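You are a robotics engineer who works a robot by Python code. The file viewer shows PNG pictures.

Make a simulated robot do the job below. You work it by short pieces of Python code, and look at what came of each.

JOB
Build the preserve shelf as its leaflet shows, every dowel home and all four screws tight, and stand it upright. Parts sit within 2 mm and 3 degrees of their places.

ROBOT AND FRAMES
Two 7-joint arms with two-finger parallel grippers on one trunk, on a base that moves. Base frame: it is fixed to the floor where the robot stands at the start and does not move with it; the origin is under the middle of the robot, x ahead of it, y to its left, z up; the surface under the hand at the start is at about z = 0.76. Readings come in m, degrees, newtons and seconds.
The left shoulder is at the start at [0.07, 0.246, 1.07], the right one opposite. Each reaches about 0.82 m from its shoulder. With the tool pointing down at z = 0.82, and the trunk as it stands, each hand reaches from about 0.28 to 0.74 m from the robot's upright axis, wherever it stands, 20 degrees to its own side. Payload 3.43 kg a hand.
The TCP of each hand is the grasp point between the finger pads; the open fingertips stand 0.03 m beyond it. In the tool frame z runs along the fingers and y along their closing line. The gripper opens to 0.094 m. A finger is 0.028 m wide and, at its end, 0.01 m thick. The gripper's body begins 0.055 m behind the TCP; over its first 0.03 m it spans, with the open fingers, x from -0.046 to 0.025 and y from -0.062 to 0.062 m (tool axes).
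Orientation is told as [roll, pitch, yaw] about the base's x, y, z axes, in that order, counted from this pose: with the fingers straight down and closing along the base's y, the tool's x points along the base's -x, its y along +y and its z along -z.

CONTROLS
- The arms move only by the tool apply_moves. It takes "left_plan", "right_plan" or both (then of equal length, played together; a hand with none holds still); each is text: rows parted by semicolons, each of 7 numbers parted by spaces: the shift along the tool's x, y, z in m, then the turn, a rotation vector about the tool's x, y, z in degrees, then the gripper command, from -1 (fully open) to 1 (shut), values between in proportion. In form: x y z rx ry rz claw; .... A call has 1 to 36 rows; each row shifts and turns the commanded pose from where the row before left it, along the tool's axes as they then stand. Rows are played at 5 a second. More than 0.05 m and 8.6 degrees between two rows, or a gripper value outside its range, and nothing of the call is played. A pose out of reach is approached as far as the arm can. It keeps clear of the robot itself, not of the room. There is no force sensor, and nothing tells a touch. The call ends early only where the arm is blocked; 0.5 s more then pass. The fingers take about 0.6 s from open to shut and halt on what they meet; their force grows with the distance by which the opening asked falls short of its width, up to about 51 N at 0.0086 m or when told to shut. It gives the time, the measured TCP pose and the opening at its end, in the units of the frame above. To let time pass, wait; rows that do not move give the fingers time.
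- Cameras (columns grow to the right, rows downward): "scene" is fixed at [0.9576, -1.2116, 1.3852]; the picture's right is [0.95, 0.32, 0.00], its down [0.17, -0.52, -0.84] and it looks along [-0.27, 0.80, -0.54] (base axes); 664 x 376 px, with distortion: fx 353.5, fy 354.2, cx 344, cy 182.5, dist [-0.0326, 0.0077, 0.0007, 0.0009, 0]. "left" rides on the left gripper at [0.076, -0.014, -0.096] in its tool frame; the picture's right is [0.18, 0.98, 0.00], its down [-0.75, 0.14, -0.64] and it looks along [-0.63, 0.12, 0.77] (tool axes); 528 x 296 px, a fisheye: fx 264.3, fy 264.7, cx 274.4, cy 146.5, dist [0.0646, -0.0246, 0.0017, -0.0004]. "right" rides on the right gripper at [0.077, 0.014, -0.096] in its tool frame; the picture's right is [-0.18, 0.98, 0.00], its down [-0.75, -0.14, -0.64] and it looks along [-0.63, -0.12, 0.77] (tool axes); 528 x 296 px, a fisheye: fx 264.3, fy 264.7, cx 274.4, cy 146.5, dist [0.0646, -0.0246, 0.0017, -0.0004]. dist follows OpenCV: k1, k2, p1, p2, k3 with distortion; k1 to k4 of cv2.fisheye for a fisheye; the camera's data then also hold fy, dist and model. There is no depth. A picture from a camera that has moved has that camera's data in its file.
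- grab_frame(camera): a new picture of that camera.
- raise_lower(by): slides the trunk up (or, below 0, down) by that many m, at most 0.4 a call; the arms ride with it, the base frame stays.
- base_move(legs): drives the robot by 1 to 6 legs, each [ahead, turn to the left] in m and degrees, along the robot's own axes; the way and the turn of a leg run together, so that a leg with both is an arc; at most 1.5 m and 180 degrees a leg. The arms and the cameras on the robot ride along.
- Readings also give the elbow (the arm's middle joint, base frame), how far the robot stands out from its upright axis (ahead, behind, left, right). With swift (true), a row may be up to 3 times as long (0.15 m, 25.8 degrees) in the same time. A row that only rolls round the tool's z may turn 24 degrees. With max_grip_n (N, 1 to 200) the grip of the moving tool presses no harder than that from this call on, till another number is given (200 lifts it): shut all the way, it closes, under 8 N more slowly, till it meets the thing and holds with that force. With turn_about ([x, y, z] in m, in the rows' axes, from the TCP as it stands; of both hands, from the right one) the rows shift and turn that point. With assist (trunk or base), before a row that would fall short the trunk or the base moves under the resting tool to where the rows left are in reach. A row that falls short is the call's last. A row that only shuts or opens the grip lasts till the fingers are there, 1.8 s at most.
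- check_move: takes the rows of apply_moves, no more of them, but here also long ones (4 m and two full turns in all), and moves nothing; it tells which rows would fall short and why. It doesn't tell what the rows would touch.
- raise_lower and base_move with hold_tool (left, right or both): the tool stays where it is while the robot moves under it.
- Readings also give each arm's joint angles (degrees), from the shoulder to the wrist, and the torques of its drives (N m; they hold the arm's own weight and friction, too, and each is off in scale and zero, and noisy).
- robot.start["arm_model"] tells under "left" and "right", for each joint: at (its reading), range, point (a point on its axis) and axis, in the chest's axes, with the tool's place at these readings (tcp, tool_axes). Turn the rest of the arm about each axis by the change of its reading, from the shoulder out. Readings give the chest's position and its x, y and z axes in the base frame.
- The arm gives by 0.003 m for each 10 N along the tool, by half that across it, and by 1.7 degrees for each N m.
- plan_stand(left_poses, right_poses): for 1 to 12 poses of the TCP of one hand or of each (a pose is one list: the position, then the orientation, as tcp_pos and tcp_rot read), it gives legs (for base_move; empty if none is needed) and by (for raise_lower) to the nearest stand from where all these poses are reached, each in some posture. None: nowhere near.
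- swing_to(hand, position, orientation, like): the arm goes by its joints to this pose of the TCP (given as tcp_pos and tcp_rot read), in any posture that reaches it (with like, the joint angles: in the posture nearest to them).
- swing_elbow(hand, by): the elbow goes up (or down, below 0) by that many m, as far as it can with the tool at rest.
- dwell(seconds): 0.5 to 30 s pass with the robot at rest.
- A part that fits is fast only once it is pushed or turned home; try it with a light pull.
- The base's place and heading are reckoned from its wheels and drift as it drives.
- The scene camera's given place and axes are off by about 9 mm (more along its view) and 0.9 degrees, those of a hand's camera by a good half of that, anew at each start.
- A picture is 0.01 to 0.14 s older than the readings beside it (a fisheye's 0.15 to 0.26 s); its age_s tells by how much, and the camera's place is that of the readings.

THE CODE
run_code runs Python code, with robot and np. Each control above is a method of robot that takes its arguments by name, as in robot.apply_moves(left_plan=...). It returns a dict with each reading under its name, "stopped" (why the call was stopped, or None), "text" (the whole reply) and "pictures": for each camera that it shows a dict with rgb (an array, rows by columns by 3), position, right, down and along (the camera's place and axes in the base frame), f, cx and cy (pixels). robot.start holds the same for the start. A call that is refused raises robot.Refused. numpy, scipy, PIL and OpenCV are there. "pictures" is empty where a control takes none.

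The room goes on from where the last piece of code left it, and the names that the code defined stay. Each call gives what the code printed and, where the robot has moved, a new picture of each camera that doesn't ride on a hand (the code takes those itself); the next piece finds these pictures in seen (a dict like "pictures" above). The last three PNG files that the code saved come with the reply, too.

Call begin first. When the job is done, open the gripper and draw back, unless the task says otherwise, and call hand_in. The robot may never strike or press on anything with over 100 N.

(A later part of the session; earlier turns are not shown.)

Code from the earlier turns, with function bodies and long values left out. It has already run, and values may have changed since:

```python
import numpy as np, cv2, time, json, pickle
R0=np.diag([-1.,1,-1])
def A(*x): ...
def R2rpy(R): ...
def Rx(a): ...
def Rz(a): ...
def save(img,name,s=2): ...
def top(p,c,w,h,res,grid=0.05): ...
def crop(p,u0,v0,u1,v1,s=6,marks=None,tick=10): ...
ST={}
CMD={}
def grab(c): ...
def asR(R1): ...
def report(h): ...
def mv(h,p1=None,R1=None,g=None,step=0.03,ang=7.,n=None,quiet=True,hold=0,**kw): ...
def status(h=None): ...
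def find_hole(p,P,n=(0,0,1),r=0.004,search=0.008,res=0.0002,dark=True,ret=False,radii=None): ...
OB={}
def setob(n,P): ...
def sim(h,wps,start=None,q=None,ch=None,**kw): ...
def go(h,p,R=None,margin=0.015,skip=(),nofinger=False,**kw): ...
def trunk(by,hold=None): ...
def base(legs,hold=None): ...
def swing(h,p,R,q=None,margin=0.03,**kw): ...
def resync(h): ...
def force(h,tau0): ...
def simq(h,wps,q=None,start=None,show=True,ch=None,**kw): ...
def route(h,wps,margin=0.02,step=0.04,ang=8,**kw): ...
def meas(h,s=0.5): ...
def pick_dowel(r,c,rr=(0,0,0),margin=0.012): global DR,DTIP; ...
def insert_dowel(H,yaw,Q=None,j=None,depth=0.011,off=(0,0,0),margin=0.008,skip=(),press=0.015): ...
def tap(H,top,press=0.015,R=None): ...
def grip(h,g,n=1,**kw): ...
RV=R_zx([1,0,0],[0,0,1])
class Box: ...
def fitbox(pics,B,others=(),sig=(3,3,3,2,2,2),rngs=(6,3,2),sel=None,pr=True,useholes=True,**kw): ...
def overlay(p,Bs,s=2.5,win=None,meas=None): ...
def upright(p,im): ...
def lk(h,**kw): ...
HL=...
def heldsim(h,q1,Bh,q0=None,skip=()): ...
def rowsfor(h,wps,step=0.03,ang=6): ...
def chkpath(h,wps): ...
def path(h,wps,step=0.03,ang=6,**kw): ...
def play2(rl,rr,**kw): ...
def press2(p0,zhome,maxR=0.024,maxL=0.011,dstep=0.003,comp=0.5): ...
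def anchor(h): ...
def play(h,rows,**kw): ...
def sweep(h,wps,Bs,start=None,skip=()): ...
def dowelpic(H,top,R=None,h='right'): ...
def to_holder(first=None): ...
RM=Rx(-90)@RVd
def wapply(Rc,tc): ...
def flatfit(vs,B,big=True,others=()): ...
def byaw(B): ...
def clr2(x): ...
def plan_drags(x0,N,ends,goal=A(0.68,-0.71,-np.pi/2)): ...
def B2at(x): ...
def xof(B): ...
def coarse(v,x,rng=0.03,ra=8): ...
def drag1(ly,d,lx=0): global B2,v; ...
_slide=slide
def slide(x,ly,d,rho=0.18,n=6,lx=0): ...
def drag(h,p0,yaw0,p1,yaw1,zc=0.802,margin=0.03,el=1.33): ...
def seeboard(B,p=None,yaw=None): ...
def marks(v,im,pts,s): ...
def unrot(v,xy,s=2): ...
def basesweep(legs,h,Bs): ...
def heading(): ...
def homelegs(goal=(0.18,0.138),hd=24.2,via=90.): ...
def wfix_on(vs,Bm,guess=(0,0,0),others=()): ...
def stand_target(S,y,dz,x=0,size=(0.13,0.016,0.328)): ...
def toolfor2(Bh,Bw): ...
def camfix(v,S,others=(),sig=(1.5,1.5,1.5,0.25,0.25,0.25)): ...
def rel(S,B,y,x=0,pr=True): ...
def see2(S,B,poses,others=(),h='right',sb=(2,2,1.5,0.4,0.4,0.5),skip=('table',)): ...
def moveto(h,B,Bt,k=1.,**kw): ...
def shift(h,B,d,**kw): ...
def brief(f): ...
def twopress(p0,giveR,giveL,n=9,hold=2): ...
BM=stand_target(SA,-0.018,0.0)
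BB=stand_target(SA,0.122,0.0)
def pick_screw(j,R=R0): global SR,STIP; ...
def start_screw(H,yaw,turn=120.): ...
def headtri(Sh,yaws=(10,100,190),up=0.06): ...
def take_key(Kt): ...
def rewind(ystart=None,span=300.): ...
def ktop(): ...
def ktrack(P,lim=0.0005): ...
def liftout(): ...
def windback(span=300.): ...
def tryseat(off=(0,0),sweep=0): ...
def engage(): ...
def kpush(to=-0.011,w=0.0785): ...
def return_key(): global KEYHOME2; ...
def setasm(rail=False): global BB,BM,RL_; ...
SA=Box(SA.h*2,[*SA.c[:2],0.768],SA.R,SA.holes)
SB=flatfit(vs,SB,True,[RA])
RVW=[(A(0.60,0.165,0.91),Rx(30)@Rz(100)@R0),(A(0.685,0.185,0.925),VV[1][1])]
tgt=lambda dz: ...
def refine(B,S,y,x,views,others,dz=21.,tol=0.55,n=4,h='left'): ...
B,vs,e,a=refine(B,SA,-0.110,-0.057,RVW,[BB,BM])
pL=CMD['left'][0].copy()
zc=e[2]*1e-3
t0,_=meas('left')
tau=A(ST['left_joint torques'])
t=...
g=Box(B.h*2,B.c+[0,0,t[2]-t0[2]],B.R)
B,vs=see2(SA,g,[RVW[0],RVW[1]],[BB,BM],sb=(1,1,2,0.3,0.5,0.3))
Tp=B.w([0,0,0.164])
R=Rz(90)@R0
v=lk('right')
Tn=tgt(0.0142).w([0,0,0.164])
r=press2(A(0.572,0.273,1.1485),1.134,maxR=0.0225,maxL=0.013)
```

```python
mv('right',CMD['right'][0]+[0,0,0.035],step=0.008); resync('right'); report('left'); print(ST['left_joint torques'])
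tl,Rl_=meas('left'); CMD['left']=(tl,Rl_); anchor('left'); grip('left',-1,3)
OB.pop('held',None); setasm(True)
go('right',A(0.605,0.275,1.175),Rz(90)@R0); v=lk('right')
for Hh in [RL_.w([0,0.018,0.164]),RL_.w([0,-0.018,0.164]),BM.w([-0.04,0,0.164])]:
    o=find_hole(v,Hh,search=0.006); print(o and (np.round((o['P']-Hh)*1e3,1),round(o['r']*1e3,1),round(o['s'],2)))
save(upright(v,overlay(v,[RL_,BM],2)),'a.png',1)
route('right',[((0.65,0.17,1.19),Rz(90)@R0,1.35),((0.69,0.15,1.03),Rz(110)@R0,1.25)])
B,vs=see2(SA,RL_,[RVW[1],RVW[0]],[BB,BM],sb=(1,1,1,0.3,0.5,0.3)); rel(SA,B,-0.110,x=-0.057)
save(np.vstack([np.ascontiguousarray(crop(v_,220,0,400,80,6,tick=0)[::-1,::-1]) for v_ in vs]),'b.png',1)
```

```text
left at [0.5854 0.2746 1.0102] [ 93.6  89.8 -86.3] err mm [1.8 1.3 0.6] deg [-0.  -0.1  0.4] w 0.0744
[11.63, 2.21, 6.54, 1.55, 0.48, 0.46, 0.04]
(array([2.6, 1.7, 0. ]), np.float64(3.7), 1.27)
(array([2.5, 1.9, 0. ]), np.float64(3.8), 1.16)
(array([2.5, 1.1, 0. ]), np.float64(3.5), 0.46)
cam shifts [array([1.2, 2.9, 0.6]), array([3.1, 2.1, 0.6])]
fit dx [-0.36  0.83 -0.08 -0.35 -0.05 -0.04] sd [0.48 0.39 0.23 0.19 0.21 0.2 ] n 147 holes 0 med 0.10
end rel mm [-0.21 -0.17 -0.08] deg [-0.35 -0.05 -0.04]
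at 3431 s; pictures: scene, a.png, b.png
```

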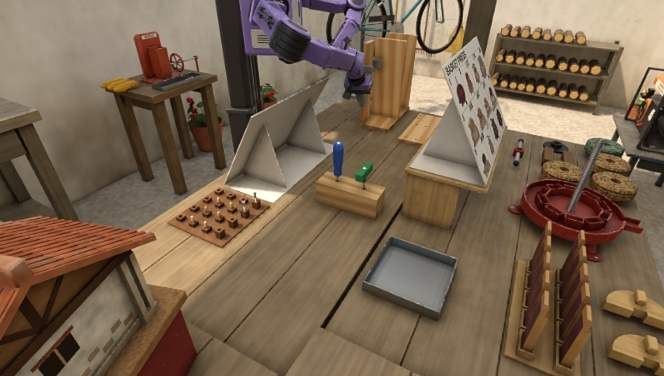

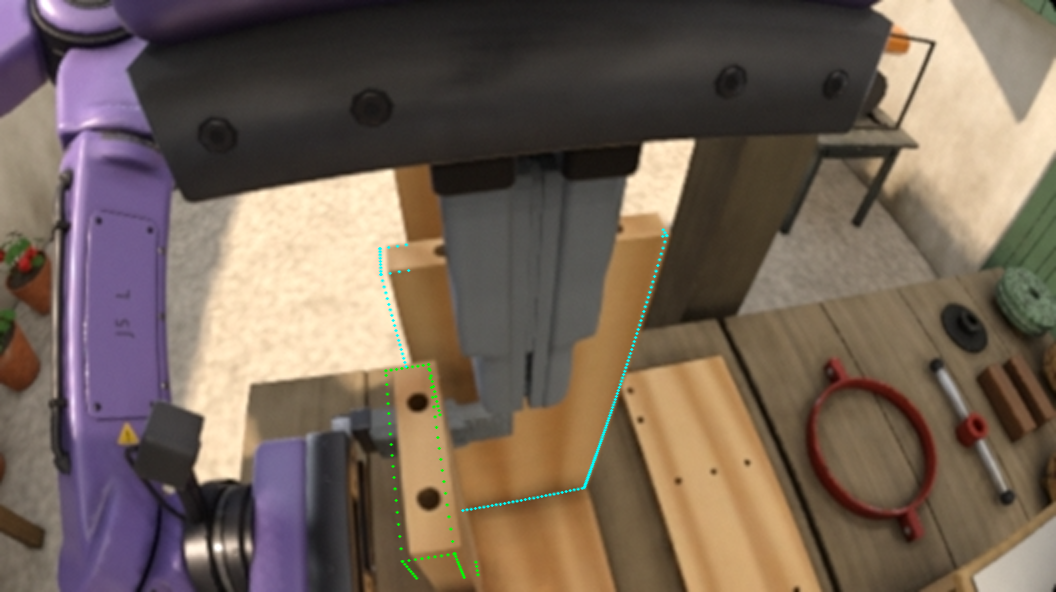

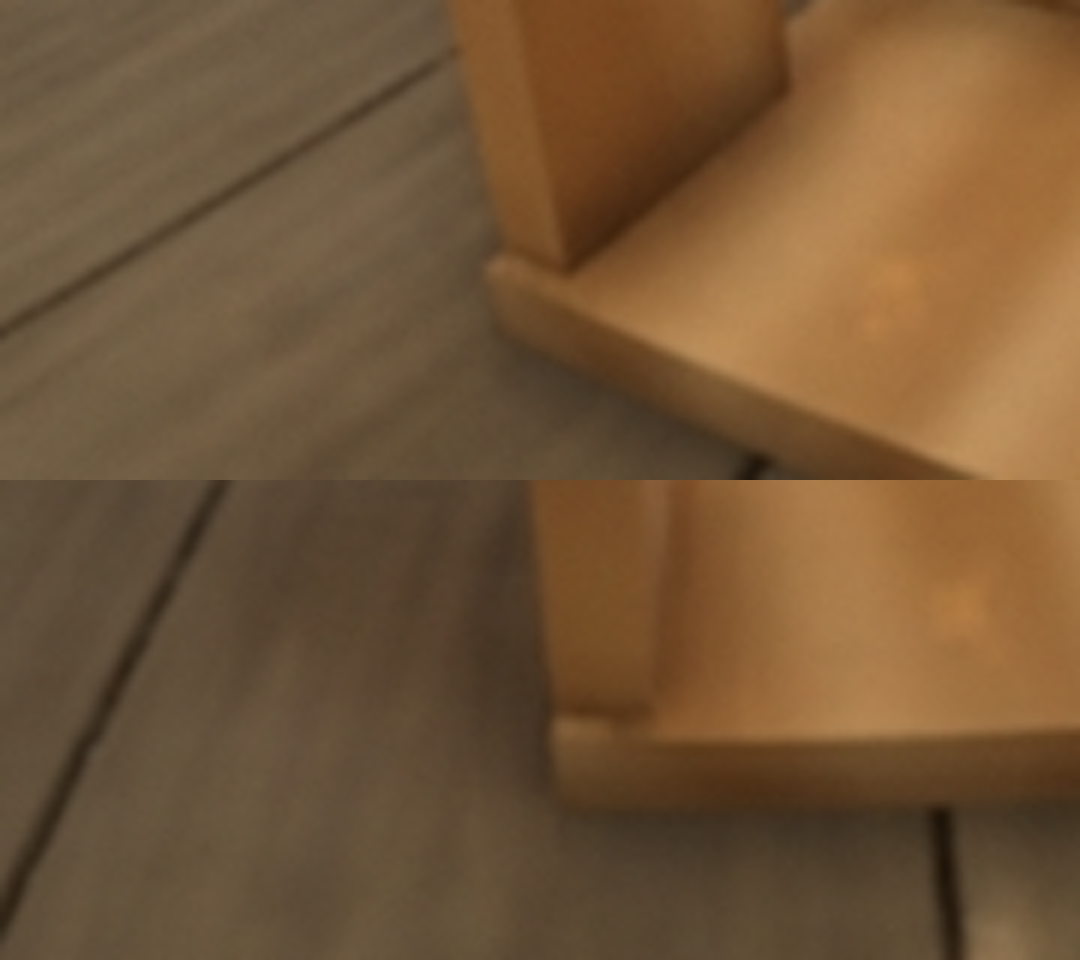

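```python
SA=flatfit([lk('right')],SA,False,[BB,BM,RL_]); SA=Box(SA.h*2,[*SA.c[:2],0.768],SA.R,SA.holes); setasm(True)
tl,Rl_=CMD['left']; wp=[(tl-[0.06,0,0.02],RV),((0.49,0.30,0.96),RV),((0.48,0.45,0.94),RM)]
print(simq('left',wp),chkpath('left',wp)); path('left',wp,step=0.02,ang=6)
route('right',[((0.74,0.14,0.98),Rx(20)@Rz(95)@R0,1.25)]); vs=[]
for p,R in [((0.79,0.25,0.95),Rx(22)@Rz(90)@R0),((0.80,0.35,0.92),Rx(35)@Rz(90)@R0)]:
    print(sim('right',[(p,R)])); go('right',p,R); vs.append(lk('right'))
SBh=[(A(x,-y,0.008),(0,0,1),0.0036 if x else 0.0031) for x,y,_ in HL]
SB=Box(SB.h*2,SB.c,SB.R,SBh); SB=fitbox(vs,SB,sig=(3,3,0.05,0.01,0.01,1)); print(SB)
save(upright(vs[0],overlay(vs[0],[SB],2)),'a.png',1); save(top(vs[1],(0.80,0.50,0.76),0.36,0.30,0.0004),'b.png',1); save(upright(vs[1],overlay(vs[1],[SB],2)),'c.png',1)
```

```text
Box c=[630.9 384.7 768. ] mm R=[ 0.   -0.   -0.08] n 105
[0.525 0.275 0.991] (0.011, 'finger/asm', 0, 0.33) 0.0 [ 79.  17.  47. 127. -78. 123.  75.]  el [0.36 0.56 1.16]
[0.49 0.3  0.96] (0.024, 'finger/asm', 0, 0.33) 0.0 [ 75.  21.  40. 128. -89. 127.  75.]  el [0.35 0.58 1.14]
[0.48 0.45 0.94] (0.047, 'finger/asm', 0, 0.08) 0.0 [ 93.  35.  17. 127. -93. 116.  13.]  el [0.3  0.64 1.22]
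((0.011, 'finger/asm', 0, 0.33), 0, np.float64(16.23399236902351)) every row is in reach
((0.1, 'body/asm', 0, 1.0), 0.0, array([ 88.,  38.,  73.,  80., -60., -62., -13.]))
((0.045, 'body/asm', 0, 1.0), 0.0, array([ 79.,  24.,  81.,  61., -57., -50., -26.]))
fit dx [ 0.87  0.31  0.82 -0.   -0.    0.02] sd [0.08 0.24 0.15 0.01 0.01 0.05] n 152 holes 6 med 0.08
Box c=[826.9 323.8 768.8] mm R=[-0.   -0.   -0.29]
at 3443 s; pictures: scene, a.png, b.png, c.png
```

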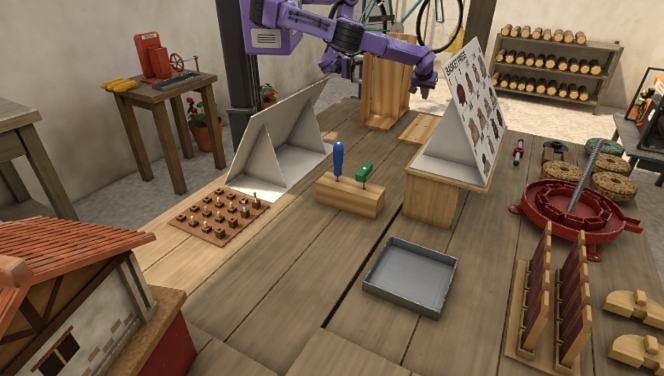

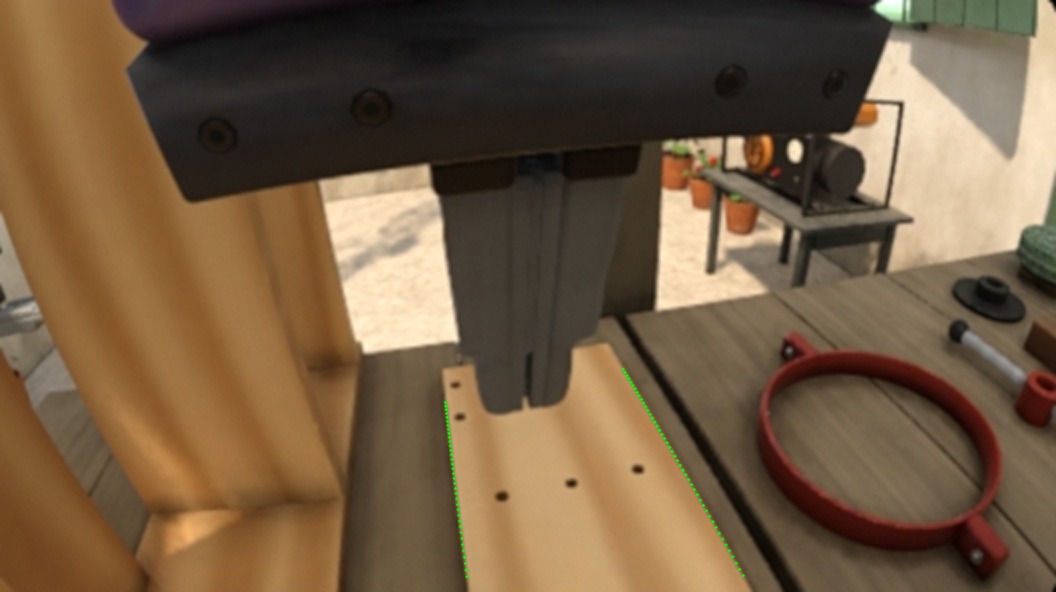

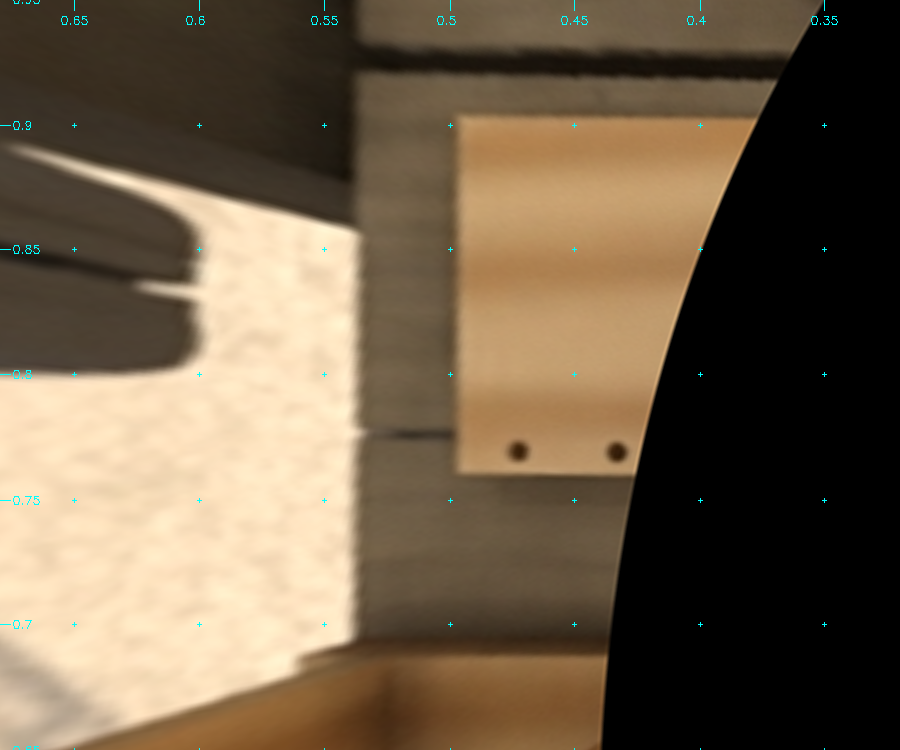

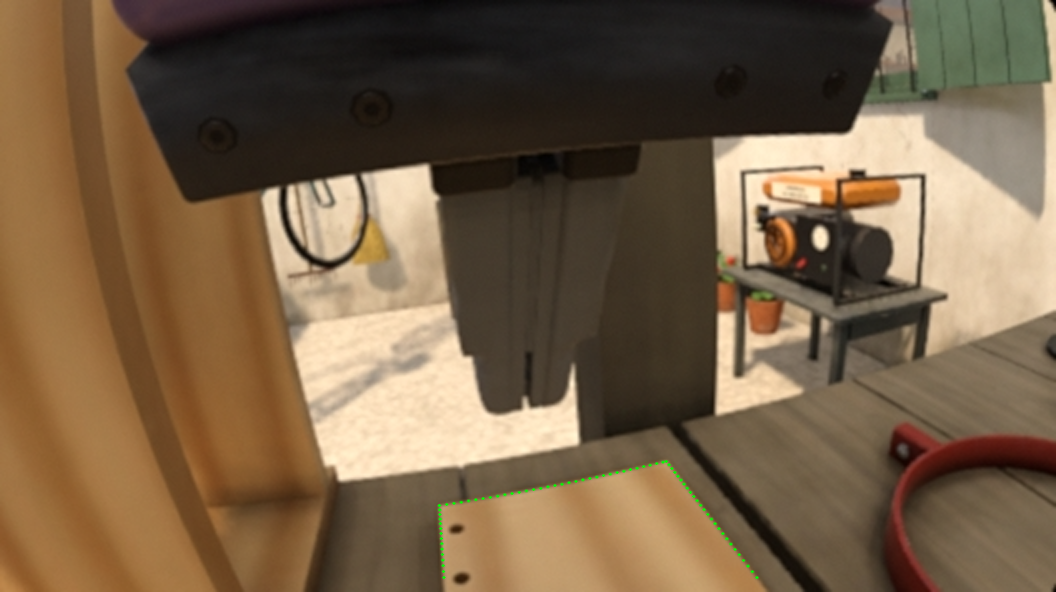

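```python
import inspect, os
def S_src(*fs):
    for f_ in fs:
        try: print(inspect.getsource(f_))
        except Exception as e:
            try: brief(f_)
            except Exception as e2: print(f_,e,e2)
S_src(mv,go,sim,path,chkpath,route,rowsfor,play,play2,grip,meas,force,resync,anchor)
```

```text
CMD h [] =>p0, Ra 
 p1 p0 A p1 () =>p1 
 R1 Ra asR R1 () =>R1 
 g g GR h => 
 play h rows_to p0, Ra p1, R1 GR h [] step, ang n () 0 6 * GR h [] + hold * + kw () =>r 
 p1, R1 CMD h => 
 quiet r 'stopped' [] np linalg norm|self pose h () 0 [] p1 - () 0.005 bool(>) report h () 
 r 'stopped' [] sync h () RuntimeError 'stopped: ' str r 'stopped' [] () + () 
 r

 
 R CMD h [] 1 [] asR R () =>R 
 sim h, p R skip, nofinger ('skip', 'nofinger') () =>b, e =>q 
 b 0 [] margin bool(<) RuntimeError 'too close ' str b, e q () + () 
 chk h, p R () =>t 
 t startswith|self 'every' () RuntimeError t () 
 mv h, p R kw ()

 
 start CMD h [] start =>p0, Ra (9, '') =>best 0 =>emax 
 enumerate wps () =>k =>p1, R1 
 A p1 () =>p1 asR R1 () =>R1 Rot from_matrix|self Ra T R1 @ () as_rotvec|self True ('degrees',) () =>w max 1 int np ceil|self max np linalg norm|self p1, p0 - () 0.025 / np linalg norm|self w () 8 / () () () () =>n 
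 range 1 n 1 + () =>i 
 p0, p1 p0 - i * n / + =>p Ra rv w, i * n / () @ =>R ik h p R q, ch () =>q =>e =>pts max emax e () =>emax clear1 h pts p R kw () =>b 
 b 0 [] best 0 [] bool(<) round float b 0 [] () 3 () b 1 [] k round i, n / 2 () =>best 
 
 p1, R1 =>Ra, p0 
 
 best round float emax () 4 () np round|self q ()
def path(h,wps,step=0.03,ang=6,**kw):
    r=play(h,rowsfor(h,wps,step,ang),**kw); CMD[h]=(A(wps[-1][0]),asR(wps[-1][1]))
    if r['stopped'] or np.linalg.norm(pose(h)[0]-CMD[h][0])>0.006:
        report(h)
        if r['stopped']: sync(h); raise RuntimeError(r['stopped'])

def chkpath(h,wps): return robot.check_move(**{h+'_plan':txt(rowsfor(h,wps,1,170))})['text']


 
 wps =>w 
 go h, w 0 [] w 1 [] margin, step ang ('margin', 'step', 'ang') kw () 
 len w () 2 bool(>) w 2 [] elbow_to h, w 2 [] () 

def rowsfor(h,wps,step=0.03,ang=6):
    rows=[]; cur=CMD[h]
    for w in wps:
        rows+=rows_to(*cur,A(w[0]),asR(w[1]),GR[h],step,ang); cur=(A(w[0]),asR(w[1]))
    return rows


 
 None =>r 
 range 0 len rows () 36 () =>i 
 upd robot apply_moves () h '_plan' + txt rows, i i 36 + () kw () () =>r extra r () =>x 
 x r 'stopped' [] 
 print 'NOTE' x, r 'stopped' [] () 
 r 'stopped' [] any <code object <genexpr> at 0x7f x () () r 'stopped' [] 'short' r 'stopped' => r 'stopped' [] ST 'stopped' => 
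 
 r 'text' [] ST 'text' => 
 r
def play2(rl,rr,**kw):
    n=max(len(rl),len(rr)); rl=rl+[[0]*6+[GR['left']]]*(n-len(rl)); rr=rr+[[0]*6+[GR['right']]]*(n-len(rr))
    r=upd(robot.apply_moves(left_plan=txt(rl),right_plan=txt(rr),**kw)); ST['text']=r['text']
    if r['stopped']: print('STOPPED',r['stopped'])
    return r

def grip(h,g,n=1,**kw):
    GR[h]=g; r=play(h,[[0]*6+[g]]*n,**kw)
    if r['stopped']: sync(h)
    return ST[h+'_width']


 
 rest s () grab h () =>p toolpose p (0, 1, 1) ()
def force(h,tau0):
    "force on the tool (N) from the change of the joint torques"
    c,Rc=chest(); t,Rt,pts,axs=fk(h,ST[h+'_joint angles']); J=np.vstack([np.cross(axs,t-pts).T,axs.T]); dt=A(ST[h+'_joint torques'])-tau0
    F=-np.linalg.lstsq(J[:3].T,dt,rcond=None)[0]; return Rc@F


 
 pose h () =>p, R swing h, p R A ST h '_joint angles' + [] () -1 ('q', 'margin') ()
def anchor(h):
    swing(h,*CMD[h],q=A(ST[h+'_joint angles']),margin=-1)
at 3443 s; pictures: none, as the robot has not moved
```

```python
S_src(drag1,slide,_slide,drag,coarse,flatfit,byaw,seeboard,lk,setasm,sweep,heldsim)
```

```text
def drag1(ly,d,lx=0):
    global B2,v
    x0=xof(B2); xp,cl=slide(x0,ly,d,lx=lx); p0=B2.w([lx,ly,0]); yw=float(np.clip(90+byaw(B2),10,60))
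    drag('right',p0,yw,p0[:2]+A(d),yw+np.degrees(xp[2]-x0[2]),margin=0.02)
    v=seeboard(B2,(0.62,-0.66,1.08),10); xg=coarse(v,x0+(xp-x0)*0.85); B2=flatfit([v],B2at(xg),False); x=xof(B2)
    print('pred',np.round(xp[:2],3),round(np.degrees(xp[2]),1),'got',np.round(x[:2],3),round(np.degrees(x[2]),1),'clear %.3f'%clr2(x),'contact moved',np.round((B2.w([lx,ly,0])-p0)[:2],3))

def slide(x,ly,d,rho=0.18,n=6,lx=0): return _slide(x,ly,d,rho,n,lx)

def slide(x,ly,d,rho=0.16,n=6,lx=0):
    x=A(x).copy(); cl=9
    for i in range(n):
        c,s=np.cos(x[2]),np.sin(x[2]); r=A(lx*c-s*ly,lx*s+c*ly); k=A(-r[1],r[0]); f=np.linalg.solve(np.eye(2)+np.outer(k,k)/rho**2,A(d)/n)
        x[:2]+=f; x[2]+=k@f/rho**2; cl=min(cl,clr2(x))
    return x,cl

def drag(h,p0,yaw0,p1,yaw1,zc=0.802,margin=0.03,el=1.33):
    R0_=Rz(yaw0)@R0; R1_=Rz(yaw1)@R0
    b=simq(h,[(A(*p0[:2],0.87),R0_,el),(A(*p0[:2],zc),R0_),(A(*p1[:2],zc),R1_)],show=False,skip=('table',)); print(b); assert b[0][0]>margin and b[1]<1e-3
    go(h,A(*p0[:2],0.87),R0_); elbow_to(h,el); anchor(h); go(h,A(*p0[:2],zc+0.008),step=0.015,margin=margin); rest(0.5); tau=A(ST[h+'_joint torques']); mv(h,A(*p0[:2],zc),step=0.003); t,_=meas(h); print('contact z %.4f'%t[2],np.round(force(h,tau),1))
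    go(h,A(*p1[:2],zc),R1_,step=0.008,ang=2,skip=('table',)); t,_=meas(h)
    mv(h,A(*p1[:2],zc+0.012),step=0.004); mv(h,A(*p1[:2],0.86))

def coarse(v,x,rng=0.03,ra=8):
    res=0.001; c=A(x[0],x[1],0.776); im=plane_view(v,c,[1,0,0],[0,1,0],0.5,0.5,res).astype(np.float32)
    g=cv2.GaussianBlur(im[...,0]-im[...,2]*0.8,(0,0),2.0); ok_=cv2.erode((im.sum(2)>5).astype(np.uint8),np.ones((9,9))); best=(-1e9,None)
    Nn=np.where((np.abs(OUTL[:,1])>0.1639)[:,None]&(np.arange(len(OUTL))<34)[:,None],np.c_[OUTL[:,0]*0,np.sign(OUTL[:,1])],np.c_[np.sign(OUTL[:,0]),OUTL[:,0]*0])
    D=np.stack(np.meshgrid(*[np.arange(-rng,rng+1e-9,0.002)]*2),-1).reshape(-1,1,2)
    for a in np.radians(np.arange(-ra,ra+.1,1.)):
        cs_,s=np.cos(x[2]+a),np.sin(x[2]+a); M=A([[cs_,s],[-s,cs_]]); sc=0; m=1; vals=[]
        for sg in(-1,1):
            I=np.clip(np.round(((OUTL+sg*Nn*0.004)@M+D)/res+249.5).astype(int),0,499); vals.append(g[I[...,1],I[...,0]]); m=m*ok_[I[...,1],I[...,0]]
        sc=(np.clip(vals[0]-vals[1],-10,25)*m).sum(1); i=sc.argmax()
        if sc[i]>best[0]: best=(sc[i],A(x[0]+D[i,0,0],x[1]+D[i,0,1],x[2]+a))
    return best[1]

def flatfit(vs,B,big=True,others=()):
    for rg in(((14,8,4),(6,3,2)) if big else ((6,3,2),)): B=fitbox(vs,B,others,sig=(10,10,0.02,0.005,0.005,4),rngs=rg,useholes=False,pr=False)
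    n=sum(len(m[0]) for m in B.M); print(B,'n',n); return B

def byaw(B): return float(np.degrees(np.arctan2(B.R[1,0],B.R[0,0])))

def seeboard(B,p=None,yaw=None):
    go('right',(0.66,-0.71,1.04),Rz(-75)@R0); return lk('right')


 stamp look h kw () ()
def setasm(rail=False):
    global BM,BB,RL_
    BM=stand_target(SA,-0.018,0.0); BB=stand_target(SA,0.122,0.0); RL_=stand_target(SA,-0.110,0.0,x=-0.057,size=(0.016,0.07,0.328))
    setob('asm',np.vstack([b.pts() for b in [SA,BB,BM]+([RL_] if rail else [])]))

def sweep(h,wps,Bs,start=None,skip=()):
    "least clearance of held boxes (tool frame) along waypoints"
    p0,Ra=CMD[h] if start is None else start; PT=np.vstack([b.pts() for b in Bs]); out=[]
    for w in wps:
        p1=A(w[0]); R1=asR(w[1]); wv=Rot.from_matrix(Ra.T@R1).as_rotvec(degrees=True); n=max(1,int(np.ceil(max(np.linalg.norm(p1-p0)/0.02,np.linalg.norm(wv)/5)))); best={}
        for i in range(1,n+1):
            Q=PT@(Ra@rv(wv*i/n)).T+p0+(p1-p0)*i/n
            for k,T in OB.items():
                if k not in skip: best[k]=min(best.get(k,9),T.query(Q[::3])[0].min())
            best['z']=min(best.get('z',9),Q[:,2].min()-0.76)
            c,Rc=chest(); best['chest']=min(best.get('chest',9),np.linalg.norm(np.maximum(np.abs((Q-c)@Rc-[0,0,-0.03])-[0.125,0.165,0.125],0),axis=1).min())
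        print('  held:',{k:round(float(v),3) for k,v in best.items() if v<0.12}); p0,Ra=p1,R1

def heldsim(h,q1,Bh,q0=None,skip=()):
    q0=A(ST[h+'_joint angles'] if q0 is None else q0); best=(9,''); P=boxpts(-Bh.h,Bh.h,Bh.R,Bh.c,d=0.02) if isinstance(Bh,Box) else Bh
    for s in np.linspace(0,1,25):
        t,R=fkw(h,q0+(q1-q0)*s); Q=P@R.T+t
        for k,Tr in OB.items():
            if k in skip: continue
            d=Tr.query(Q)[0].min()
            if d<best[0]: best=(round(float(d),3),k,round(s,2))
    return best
at 3443 s; pictures: none, as the robot has not moved
```

```python
S_src(pick_dowel,insert_dowel,tap,to_holder,dowelpic,find_hole,Box,simq,swing,trunk,base)
```

```text
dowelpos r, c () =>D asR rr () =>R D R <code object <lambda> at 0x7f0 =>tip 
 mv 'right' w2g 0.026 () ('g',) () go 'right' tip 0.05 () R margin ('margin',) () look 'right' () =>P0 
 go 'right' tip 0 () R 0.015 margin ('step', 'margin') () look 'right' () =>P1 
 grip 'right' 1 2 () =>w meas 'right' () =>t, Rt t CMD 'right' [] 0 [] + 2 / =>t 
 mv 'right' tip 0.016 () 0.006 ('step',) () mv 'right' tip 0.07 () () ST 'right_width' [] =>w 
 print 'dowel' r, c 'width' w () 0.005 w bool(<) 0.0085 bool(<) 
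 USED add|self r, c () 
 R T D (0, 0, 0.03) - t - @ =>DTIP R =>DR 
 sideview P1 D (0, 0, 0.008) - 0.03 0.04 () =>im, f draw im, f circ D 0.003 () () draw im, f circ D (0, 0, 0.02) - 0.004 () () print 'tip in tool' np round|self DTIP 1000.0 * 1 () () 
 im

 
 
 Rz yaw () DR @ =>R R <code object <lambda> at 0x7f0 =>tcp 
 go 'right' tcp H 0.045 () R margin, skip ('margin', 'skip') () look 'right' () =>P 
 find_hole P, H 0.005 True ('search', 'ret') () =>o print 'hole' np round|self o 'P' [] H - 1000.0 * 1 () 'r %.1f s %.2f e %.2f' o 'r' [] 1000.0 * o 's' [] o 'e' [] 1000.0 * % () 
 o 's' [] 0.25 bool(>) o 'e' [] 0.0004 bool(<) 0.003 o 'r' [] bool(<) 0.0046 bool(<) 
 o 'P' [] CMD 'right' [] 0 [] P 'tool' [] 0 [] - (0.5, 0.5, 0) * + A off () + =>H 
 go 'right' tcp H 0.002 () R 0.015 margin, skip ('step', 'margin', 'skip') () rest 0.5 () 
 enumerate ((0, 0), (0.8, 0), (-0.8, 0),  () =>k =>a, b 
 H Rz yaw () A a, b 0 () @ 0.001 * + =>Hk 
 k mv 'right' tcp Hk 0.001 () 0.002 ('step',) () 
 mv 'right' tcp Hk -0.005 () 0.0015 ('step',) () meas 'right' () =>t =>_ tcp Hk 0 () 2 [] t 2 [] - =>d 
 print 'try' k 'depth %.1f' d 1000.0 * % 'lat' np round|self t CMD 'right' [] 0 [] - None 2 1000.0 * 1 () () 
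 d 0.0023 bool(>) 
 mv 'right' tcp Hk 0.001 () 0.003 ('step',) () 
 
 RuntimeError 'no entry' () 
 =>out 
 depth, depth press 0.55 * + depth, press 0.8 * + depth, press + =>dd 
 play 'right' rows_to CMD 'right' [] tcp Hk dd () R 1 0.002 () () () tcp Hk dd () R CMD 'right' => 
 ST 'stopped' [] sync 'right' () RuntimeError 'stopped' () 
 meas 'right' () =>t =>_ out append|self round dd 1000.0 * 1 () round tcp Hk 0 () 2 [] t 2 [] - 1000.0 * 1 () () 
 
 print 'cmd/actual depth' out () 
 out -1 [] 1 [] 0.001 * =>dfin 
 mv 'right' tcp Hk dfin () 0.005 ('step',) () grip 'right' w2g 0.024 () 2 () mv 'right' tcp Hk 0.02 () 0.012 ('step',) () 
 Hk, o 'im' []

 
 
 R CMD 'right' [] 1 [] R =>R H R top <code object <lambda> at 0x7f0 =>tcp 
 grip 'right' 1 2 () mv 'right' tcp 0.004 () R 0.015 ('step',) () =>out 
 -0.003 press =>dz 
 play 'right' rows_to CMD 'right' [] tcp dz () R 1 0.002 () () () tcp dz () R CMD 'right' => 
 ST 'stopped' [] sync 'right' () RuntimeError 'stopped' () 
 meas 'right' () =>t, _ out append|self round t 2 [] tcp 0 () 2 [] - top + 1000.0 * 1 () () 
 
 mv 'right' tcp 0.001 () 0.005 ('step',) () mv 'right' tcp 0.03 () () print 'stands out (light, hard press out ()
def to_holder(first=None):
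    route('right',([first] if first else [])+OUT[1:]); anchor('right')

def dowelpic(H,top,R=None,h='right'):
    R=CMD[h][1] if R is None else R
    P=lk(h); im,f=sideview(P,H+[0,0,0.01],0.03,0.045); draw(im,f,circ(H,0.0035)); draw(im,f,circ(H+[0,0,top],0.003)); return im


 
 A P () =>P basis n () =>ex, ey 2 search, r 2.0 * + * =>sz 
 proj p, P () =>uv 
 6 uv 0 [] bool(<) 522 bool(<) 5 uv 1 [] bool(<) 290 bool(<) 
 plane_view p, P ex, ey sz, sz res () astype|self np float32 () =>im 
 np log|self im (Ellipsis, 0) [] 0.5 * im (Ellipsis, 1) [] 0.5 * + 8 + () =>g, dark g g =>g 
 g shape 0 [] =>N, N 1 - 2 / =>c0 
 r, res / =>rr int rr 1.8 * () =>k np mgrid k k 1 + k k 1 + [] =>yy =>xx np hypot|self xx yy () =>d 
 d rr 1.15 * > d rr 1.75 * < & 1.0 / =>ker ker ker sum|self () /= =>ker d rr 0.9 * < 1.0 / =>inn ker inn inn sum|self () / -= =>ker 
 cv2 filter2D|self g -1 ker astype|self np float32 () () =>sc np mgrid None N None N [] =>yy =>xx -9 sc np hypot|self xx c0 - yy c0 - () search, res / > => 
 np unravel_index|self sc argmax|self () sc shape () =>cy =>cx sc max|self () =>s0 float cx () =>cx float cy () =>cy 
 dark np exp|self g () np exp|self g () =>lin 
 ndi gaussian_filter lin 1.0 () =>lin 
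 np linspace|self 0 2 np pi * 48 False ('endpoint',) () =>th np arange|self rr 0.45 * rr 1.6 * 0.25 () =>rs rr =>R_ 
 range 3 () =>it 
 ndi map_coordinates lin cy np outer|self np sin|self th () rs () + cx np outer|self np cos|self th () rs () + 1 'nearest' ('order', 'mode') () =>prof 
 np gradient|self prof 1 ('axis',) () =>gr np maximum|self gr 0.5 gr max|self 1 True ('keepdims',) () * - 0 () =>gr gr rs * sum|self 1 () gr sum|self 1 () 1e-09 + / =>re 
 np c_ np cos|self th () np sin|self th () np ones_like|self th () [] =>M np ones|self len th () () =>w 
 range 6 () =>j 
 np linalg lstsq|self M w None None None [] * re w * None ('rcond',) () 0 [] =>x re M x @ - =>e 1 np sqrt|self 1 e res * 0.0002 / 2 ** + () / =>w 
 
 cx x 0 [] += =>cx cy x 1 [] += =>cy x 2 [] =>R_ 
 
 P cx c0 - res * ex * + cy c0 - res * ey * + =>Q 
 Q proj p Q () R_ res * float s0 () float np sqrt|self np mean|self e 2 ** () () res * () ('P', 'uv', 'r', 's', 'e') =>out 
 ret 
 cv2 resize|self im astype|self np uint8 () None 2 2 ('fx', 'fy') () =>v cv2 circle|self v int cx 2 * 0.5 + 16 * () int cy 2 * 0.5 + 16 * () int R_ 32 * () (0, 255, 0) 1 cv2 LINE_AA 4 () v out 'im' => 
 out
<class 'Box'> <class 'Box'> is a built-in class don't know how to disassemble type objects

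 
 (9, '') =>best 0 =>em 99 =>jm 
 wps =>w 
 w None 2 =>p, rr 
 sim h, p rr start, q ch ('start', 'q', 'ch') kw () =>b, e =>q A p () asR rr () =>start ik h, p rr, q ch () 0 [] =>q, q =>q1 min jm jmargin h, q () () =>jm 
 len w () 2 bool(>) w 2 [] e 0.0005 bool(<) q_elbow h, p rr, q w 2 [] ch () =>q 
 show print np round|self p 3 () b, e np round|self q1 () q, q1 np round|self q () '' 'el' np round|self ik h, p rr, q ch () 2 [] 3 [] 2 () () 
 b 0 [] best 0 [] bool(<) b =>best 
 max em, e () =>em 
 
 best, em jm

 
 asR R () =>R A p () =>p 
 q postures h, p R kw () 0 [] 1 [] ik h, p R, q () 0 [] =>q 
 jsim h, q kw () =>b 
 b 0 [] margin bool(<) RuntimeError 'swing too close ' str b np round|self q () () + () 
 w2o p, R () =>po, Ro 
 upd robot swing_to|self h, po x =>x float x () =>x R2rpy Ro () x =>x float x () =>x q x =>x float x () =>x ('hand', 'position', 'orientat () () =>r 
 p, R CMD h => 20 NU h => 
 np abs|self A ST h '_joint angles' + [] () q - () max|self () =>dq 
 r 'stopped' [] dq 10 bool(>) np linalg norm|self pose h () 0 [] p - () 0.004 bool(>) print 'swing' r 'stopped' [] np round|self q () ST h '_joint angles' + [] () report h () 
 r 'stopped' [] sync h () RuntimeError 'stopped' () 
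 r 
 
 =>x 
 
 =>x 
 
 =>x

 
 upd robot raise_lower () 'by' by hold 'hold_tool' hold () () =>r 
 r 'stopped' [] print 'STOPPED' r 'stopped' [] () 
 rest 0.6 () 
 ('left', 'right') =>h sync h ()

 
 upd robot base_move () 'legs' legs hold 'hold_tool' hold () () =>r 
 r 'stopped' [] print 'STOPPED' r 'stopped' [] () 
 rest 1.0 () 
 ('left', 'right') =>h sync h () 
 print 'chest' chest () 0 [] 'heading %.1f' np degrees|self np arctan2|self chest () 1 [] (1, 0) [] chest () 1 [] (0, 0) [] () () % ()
at 3443 s; pictures: none, as the robot has not moved
```

```python
import ast
def libsrc(name):
    out=None
    for i in ['']+list(range(2,40)):
        p=f'/workdir/runs/start0/lib{i}.py'
        if not os.path.exists(p): continue
        s=open(p).read()
        try: tr=ast.parse(s)
        except: continue
        for n in tr.body:
            if isinstance(n,(ast.FunctionDef,ast.ClassDef)) and n.name==name: out=f'#lib{i}\n'+ast.get_source_segment(s,n)
    return out
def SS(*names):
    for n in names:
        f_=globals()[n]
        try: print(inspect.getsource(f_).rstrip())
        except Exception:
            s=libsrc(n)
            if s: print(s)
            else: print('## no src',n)
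SS('mv','go','sim','route','play','meas','pick_dowel','insert_dowel','tap','Box')
```

```text
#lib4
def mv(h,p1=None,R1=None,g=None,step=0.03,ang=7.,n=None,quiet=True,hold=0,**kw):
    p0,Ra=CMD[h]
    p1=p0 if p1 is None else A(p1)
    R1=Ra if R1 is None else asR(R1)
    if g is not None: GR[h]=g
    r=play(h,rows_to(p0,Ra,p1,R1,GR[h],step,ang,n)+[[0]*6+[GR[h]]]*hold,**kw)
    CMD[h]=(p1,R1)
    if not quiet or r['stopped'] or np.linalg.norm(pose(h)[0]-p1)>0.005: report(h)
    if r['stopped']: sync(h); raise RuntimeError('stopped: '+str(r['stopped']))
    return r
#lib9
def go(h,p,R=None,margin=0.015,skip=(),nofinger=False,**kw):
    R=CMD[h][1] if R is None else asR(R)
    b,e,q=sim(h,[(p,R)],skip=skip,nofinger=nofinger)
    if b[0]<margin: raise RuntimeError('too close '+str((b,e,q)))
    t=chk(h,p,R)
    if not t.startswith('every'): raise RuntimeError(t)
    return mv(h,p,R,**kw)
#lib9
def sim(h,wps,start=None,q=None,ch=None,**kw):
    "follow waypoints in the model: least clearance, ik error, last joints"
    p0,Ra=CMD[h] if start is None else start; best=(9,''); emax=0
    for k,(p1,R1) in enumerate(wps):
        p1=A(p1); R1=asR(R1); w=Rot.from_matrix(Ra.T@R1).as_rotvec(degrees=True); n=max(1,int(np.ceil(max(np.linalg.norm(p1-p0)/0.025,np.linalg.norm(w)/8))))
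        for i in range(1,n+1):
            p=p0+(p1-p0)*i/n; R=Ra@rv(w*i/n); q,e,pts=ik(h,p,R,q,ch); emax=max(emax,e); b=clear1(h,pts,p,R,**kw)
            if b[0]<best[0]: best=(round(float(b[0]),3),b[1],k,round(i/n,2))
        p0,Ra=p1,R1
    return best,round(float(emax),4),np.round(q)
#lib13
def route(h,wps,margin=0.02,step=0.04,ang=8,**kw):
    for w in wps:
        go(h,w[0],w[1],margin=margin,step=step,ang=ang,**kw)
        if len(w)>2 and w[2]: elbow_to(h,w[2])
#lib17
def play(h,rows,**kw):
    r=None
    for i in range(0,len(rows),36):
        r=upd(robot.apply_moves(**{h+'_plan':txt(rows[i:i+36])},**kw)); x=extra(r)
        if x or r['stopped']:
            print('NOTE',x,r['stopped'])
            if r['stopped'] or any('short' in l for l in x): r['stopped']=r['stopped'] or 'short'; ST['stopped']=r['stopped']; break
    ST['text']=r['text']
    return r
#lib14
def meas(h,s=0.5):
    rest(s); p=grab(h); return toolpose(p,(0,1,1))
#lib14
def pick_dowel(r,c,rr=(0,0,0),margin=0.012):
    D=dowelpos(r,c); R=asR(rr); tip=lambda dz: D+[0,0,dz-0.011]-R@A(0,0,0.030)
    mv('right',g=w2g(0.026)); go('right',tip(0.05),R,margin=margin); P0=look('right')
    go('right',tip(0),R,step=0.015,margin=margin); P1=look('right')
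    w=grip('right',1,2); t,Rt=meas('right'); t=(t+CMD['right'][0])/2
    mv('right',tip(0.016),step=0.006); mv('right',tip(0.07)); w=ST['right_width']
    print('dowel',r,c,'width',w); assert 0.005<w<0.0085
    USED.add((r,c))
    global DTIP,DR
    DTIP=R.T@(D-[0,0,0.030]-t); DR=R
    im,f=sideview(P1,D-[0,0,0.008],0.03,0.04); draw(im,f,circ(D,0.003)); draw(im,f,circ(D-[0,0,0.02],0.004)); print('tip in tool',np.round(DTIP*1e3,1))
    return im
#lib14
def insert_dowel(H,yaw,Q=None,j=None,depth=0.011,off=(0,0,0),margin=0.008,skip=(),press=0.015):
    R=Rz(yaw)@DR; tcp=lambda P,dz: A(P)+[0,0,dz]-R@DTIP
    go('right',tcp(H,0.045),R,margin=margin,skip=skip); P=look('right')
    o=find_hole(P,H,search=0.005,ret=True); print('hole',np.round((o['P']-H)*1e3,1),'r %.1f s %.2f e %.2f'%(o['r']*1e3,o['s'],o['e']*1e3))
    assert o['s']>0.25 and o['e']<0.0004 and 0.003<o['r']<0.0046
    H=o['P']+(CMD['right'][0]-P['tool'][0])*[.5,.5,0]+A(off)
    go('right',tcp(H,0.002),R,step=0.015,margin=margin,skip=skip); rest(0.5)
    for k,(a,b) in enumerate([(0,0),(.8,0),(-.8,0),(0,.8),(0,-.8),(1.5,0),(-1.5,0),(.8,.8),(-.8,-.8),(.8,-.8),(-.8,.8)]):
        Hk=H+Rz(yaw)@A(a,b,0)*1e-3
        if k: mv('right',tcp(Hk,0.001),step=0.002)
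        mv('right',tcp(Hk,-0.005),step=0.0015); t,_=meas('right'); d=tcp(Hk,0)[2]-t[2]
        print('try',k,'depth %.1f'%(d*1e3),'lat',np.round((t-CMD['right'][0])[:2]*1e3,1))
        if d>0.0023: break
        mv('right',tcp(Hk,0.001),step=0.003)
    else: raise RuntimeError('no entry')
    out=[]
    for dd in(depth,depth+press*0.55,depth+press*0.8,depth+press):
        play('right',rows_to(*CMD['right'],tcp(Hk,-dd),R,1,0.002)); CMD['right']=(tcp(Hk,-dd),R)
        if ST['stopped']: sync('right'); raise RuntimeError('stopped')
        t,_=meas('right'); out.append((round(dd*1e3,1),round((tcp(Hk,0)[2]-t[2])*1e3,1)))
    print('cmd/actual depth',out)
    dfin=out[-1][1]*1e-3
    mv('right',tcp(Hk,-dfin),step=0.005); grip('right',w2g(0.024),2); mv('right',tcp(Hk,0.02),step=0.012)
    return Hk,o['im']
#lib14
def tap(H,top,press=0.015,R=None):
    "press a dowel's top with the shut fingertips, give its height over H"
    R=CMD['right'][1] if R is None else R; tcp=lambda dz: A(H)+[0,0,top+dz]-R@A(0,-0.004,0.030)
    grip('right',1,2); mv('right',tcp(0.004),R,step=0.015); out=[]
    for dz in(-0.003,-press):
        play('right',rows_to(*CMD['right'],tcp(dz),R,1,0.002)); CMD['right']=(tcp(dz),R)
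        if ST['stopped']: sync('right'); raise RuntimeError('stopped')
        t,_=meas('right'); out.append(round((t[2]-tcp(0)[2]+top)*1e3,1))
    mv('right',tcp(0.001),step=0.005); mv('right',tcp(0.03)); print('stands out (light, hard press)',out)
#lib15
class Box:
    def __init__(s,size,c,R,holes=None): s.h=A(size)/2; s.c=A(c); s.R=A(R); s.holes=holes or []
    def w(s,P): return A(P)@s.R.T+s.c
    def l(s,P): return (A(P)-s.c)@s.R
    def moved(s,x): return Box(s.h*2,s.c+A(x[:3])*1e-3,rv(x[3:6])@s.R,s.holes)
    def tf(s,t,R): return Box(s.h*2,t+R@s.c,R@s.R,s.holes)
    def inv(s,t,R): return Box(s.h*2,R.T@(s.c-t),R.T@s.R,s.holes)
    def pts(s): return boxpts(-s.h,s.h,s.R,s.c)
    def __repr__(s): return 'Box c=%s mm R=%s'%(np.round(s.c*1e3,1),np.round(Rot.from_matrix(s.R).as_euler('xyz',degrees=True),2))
at 3443 s; pictures: none, as the robot has not moved
```

```python
SS('simq','swing','postures','clear1','spheres','setob','elbow_to','look','lk','overlay','top','upright','sideview','stand_target')
for k in ['OUT','BACK','WB2','TOPR','KOUT','KIN']:
    v=globals()[k]; v=[v] if isinstance(v,tuple) else v
    print(k,[(tuple(np.round(w[0],3).tolist()),np.round(R2rpy(asR(w[1]))).tolist())+tuple(w[2:]) for w in v])
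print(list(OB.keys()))
```

```text
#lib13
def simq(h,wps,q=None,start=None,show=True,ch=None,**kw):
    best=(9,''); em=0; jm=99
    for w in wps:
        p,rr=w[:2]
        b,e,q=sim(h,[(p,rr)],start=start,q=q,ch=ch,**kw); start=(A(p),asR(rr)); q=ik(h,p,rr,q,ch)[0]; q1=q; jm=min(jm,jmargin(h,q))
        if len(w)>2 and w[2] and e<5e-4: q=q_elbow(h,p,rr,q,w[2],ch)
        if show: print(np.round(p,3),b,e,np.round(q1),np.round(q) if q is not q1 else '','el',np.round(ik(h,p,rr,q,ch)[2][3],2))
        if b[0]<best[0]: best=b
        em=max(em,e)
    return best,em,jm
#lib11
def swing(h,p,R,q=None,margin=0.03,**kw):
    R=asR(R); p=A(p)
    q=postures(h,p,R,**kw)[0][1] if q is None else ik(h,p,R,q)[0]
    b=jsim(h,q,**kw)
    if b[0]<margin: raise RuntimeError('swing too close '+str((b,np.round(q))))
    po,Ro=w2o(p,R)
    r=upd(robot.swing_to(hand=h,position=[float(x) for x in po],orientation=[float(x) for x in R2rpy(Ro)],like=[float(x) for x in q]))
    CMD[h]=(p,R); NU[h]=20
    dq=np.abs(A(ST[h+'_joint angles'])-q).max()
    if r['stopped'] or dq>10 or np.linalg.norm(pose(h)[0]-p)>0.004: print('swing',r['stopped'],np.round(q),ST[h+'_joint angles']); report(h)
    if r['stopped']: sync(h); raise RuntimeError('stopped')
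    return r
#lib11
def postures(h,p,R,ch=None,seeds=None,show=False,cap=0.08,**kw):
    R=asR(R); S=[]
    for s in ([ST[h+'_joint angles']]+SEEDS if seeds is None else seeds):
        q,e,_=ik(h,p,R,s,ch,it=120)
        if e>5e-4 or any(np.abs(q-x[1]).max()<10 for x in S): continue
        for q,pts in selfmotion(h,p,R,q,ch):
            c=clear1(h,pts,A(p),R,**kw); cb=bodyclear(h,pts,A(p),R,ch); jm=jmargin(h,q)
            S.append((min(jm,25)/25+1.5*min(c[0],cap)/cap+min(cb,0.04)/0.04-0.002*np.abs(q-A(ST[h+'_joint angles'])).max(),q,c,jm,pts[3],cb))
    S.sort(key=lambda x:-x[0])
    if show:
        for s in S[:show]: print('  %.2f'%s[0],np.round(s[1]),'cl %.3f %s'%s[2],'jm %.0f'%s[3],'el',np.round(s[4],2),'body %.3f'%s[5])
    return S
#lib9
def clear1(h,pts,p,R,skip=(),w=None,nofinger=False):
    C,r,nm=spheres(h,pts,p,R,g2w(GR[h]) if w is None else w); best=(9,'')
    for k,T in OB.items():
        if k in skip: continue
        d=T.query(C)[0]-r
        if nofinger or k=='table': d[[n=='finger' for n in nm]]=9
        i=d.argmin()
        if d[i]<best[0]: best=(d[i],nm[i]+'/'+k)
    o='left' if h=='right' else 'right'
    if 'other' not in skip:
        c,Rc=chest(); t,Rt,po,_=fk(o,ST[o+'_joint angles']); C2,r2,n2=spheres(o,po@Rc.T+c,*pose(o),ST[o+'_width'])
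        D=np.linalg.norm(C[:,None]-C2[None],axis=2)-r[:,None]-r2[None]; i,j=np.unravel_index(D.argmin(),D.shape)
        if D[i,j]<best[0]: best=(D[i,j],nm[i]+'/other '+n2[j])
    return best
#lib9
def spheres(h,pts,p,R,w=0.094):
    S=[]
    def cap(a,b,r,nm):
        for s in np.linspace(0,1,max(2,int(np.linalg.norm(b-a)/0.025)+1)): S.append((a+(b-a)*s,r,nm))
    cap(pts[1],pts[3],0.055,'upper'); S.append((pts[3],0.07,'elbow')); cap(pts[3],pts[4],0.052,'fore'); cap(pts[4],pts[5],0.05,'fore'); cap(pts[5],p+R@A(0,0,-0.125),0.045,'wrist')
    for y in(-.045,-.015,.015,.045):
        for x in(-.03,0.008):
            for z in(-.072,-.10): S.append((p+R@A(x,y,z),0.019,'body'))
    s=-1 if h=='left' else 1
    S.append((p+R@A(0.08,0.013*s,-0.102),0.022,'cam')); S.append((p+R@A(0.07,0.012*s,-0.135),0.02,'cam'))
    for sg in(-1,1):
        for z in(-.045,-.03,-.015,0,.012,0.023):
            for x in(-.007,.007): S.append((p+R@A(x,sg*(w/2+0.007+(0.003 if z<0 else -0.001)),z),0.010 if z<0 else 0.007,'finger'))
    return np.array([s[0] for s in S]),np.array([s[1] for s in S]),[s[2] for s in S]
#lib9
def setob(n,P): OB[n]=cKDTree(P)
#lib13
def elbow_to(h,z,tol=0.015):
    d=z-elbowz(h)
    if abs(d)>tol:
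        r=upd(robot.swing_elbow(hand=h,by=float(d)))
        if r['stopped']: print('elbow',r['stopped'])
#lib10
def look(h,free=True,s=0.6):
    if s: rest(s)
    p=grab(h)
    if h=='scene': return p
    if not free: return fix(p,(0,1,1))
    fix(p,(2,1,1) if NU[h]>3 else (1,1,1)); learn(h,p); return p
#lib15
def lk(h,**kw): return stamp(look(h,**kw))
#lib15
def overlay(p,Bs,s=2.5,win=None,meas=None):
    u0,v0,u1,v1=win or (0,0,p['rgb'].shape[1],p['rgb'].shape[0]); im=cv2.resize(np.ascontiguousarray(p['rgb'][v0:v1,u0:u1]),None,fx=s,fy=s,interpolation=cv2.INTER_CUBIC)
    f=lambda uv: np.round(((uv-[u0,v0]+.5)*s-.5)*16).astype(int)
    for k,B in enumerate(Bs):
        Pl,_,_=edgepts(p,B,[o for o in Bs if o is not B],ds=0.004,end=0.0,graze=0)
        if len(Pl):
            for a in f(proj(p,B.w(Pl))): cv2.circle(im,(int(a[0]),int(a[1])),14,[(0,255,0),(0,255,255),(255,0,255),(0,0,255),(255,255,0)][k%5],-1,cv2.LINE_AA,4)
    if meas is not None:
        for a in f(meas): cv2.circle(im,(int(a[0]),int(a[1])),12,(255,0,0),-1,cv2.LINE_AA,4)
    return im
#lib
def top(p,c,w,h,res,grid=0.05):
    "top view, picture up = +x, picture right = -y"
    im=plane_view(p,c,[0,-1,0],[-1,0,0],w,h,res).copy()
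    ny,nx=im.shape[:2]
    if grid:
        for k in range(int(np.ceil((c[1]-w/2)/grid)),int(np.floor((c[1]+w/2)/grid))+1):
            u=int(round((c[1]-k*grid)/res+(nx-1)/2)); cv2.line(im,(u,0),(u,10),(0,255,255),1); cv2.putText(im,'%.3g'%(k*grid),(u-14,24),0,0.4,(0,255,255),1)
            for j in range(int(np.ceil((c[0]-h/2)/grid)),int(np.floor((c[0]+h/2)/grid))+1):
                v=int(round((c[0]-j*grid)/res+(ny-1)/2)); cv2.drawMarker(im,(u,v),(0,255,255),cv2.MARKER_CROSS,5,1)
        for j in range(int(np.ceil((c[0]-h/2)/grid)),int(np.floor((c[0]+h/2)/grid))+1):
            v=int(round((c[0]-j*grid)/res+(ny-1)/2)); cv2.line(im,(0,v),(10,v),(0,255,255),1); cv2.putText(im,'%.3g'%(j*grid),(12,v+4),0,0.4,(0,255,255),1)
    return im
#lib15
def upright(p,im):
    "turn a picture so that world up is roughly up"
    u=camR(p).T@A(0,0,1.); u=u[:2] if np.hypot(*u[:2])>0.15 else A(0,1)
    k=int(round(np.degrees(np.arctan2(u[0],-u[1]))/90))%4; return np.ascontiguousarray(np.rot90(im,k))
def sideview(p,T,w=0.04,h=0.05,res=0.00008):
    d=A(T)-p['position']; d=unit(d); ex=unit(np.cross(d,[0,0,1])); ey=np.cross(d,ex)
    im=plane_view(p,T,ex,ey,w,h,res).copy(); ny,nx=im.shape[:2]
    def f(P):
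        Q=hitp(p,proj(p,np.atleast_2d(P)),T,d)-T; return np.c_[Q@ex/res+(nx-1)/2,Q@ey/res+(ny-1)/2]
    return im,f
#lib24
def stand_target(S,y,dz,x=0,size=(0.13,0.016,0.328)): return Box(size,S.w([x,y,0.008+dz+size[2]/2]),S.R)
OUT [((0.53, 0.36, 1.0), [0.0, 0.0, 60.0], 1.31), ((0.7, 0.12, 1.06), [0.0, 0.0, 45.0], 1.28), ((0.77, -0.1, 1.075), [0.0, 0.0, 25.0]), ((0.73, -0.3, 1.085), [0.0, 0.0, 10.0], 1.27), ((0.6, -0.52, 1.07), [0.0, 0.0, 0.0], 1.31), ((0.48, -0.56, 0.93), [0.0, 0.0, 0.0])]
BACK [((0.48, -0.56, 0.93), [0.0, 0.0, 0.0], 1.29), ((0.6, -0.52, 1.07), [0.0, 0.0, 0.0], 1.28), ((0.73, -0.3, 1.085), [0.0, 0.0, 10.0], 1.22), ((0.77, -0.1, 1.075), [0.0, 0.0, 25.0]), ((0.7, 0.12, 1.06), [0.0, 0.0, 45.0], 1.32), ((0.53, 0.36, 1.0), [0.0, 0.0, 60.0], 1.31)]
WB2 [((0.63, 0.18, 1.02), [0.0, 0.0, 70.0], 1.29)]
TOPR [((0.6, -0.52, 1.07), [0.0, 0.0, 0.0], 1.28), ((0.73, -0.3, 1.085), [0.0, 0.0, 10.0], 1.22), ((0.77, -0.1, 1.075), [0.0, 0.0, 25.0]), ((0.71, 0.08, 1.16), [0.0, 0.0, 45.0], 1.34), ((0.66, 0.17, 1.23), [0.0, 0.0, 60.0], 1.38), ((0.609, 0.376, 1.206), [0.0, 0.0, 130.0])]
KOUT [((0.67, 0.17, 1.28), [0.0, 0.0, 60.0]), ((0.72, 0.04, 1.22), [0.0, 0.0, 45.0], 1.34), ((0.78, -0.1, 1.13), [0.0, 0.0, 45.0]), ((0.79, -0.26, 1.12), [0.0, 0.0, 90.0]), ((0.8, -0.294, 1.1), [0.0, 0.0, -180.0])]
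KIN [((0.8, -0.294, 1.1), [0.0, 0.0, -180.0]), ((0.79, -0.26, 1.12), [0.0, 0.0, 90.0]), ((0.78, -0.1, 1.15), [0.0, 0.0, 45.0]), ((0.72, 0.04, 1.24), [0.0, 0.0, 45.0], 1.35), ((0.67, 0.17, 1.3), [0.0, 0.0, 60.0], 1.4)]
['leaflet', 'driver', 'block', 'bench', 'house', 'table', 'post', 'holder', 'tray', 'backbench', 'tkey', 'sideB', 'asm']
at 3443 s; pictures: none, as the robot has not moved
```

```python
SS('save','grab','fitbox','toolfor2','camfix','rel','see2','moveto','shift','refine','press2')
ps=grab('scene'); pr=lk('right'); pl=lk('left')
save(cv2.resize(ps['rgb'],None,fx=2,fy=2,interpolation=cv2.INTER_CUBIC),'s.png') if False else None
```

```text
#lib
#lib4
#lib15
#lib24
#lib24
#lib24
#lib24
#lib24
(img, name, s=2)
at 3445 s; pictures: scene
```

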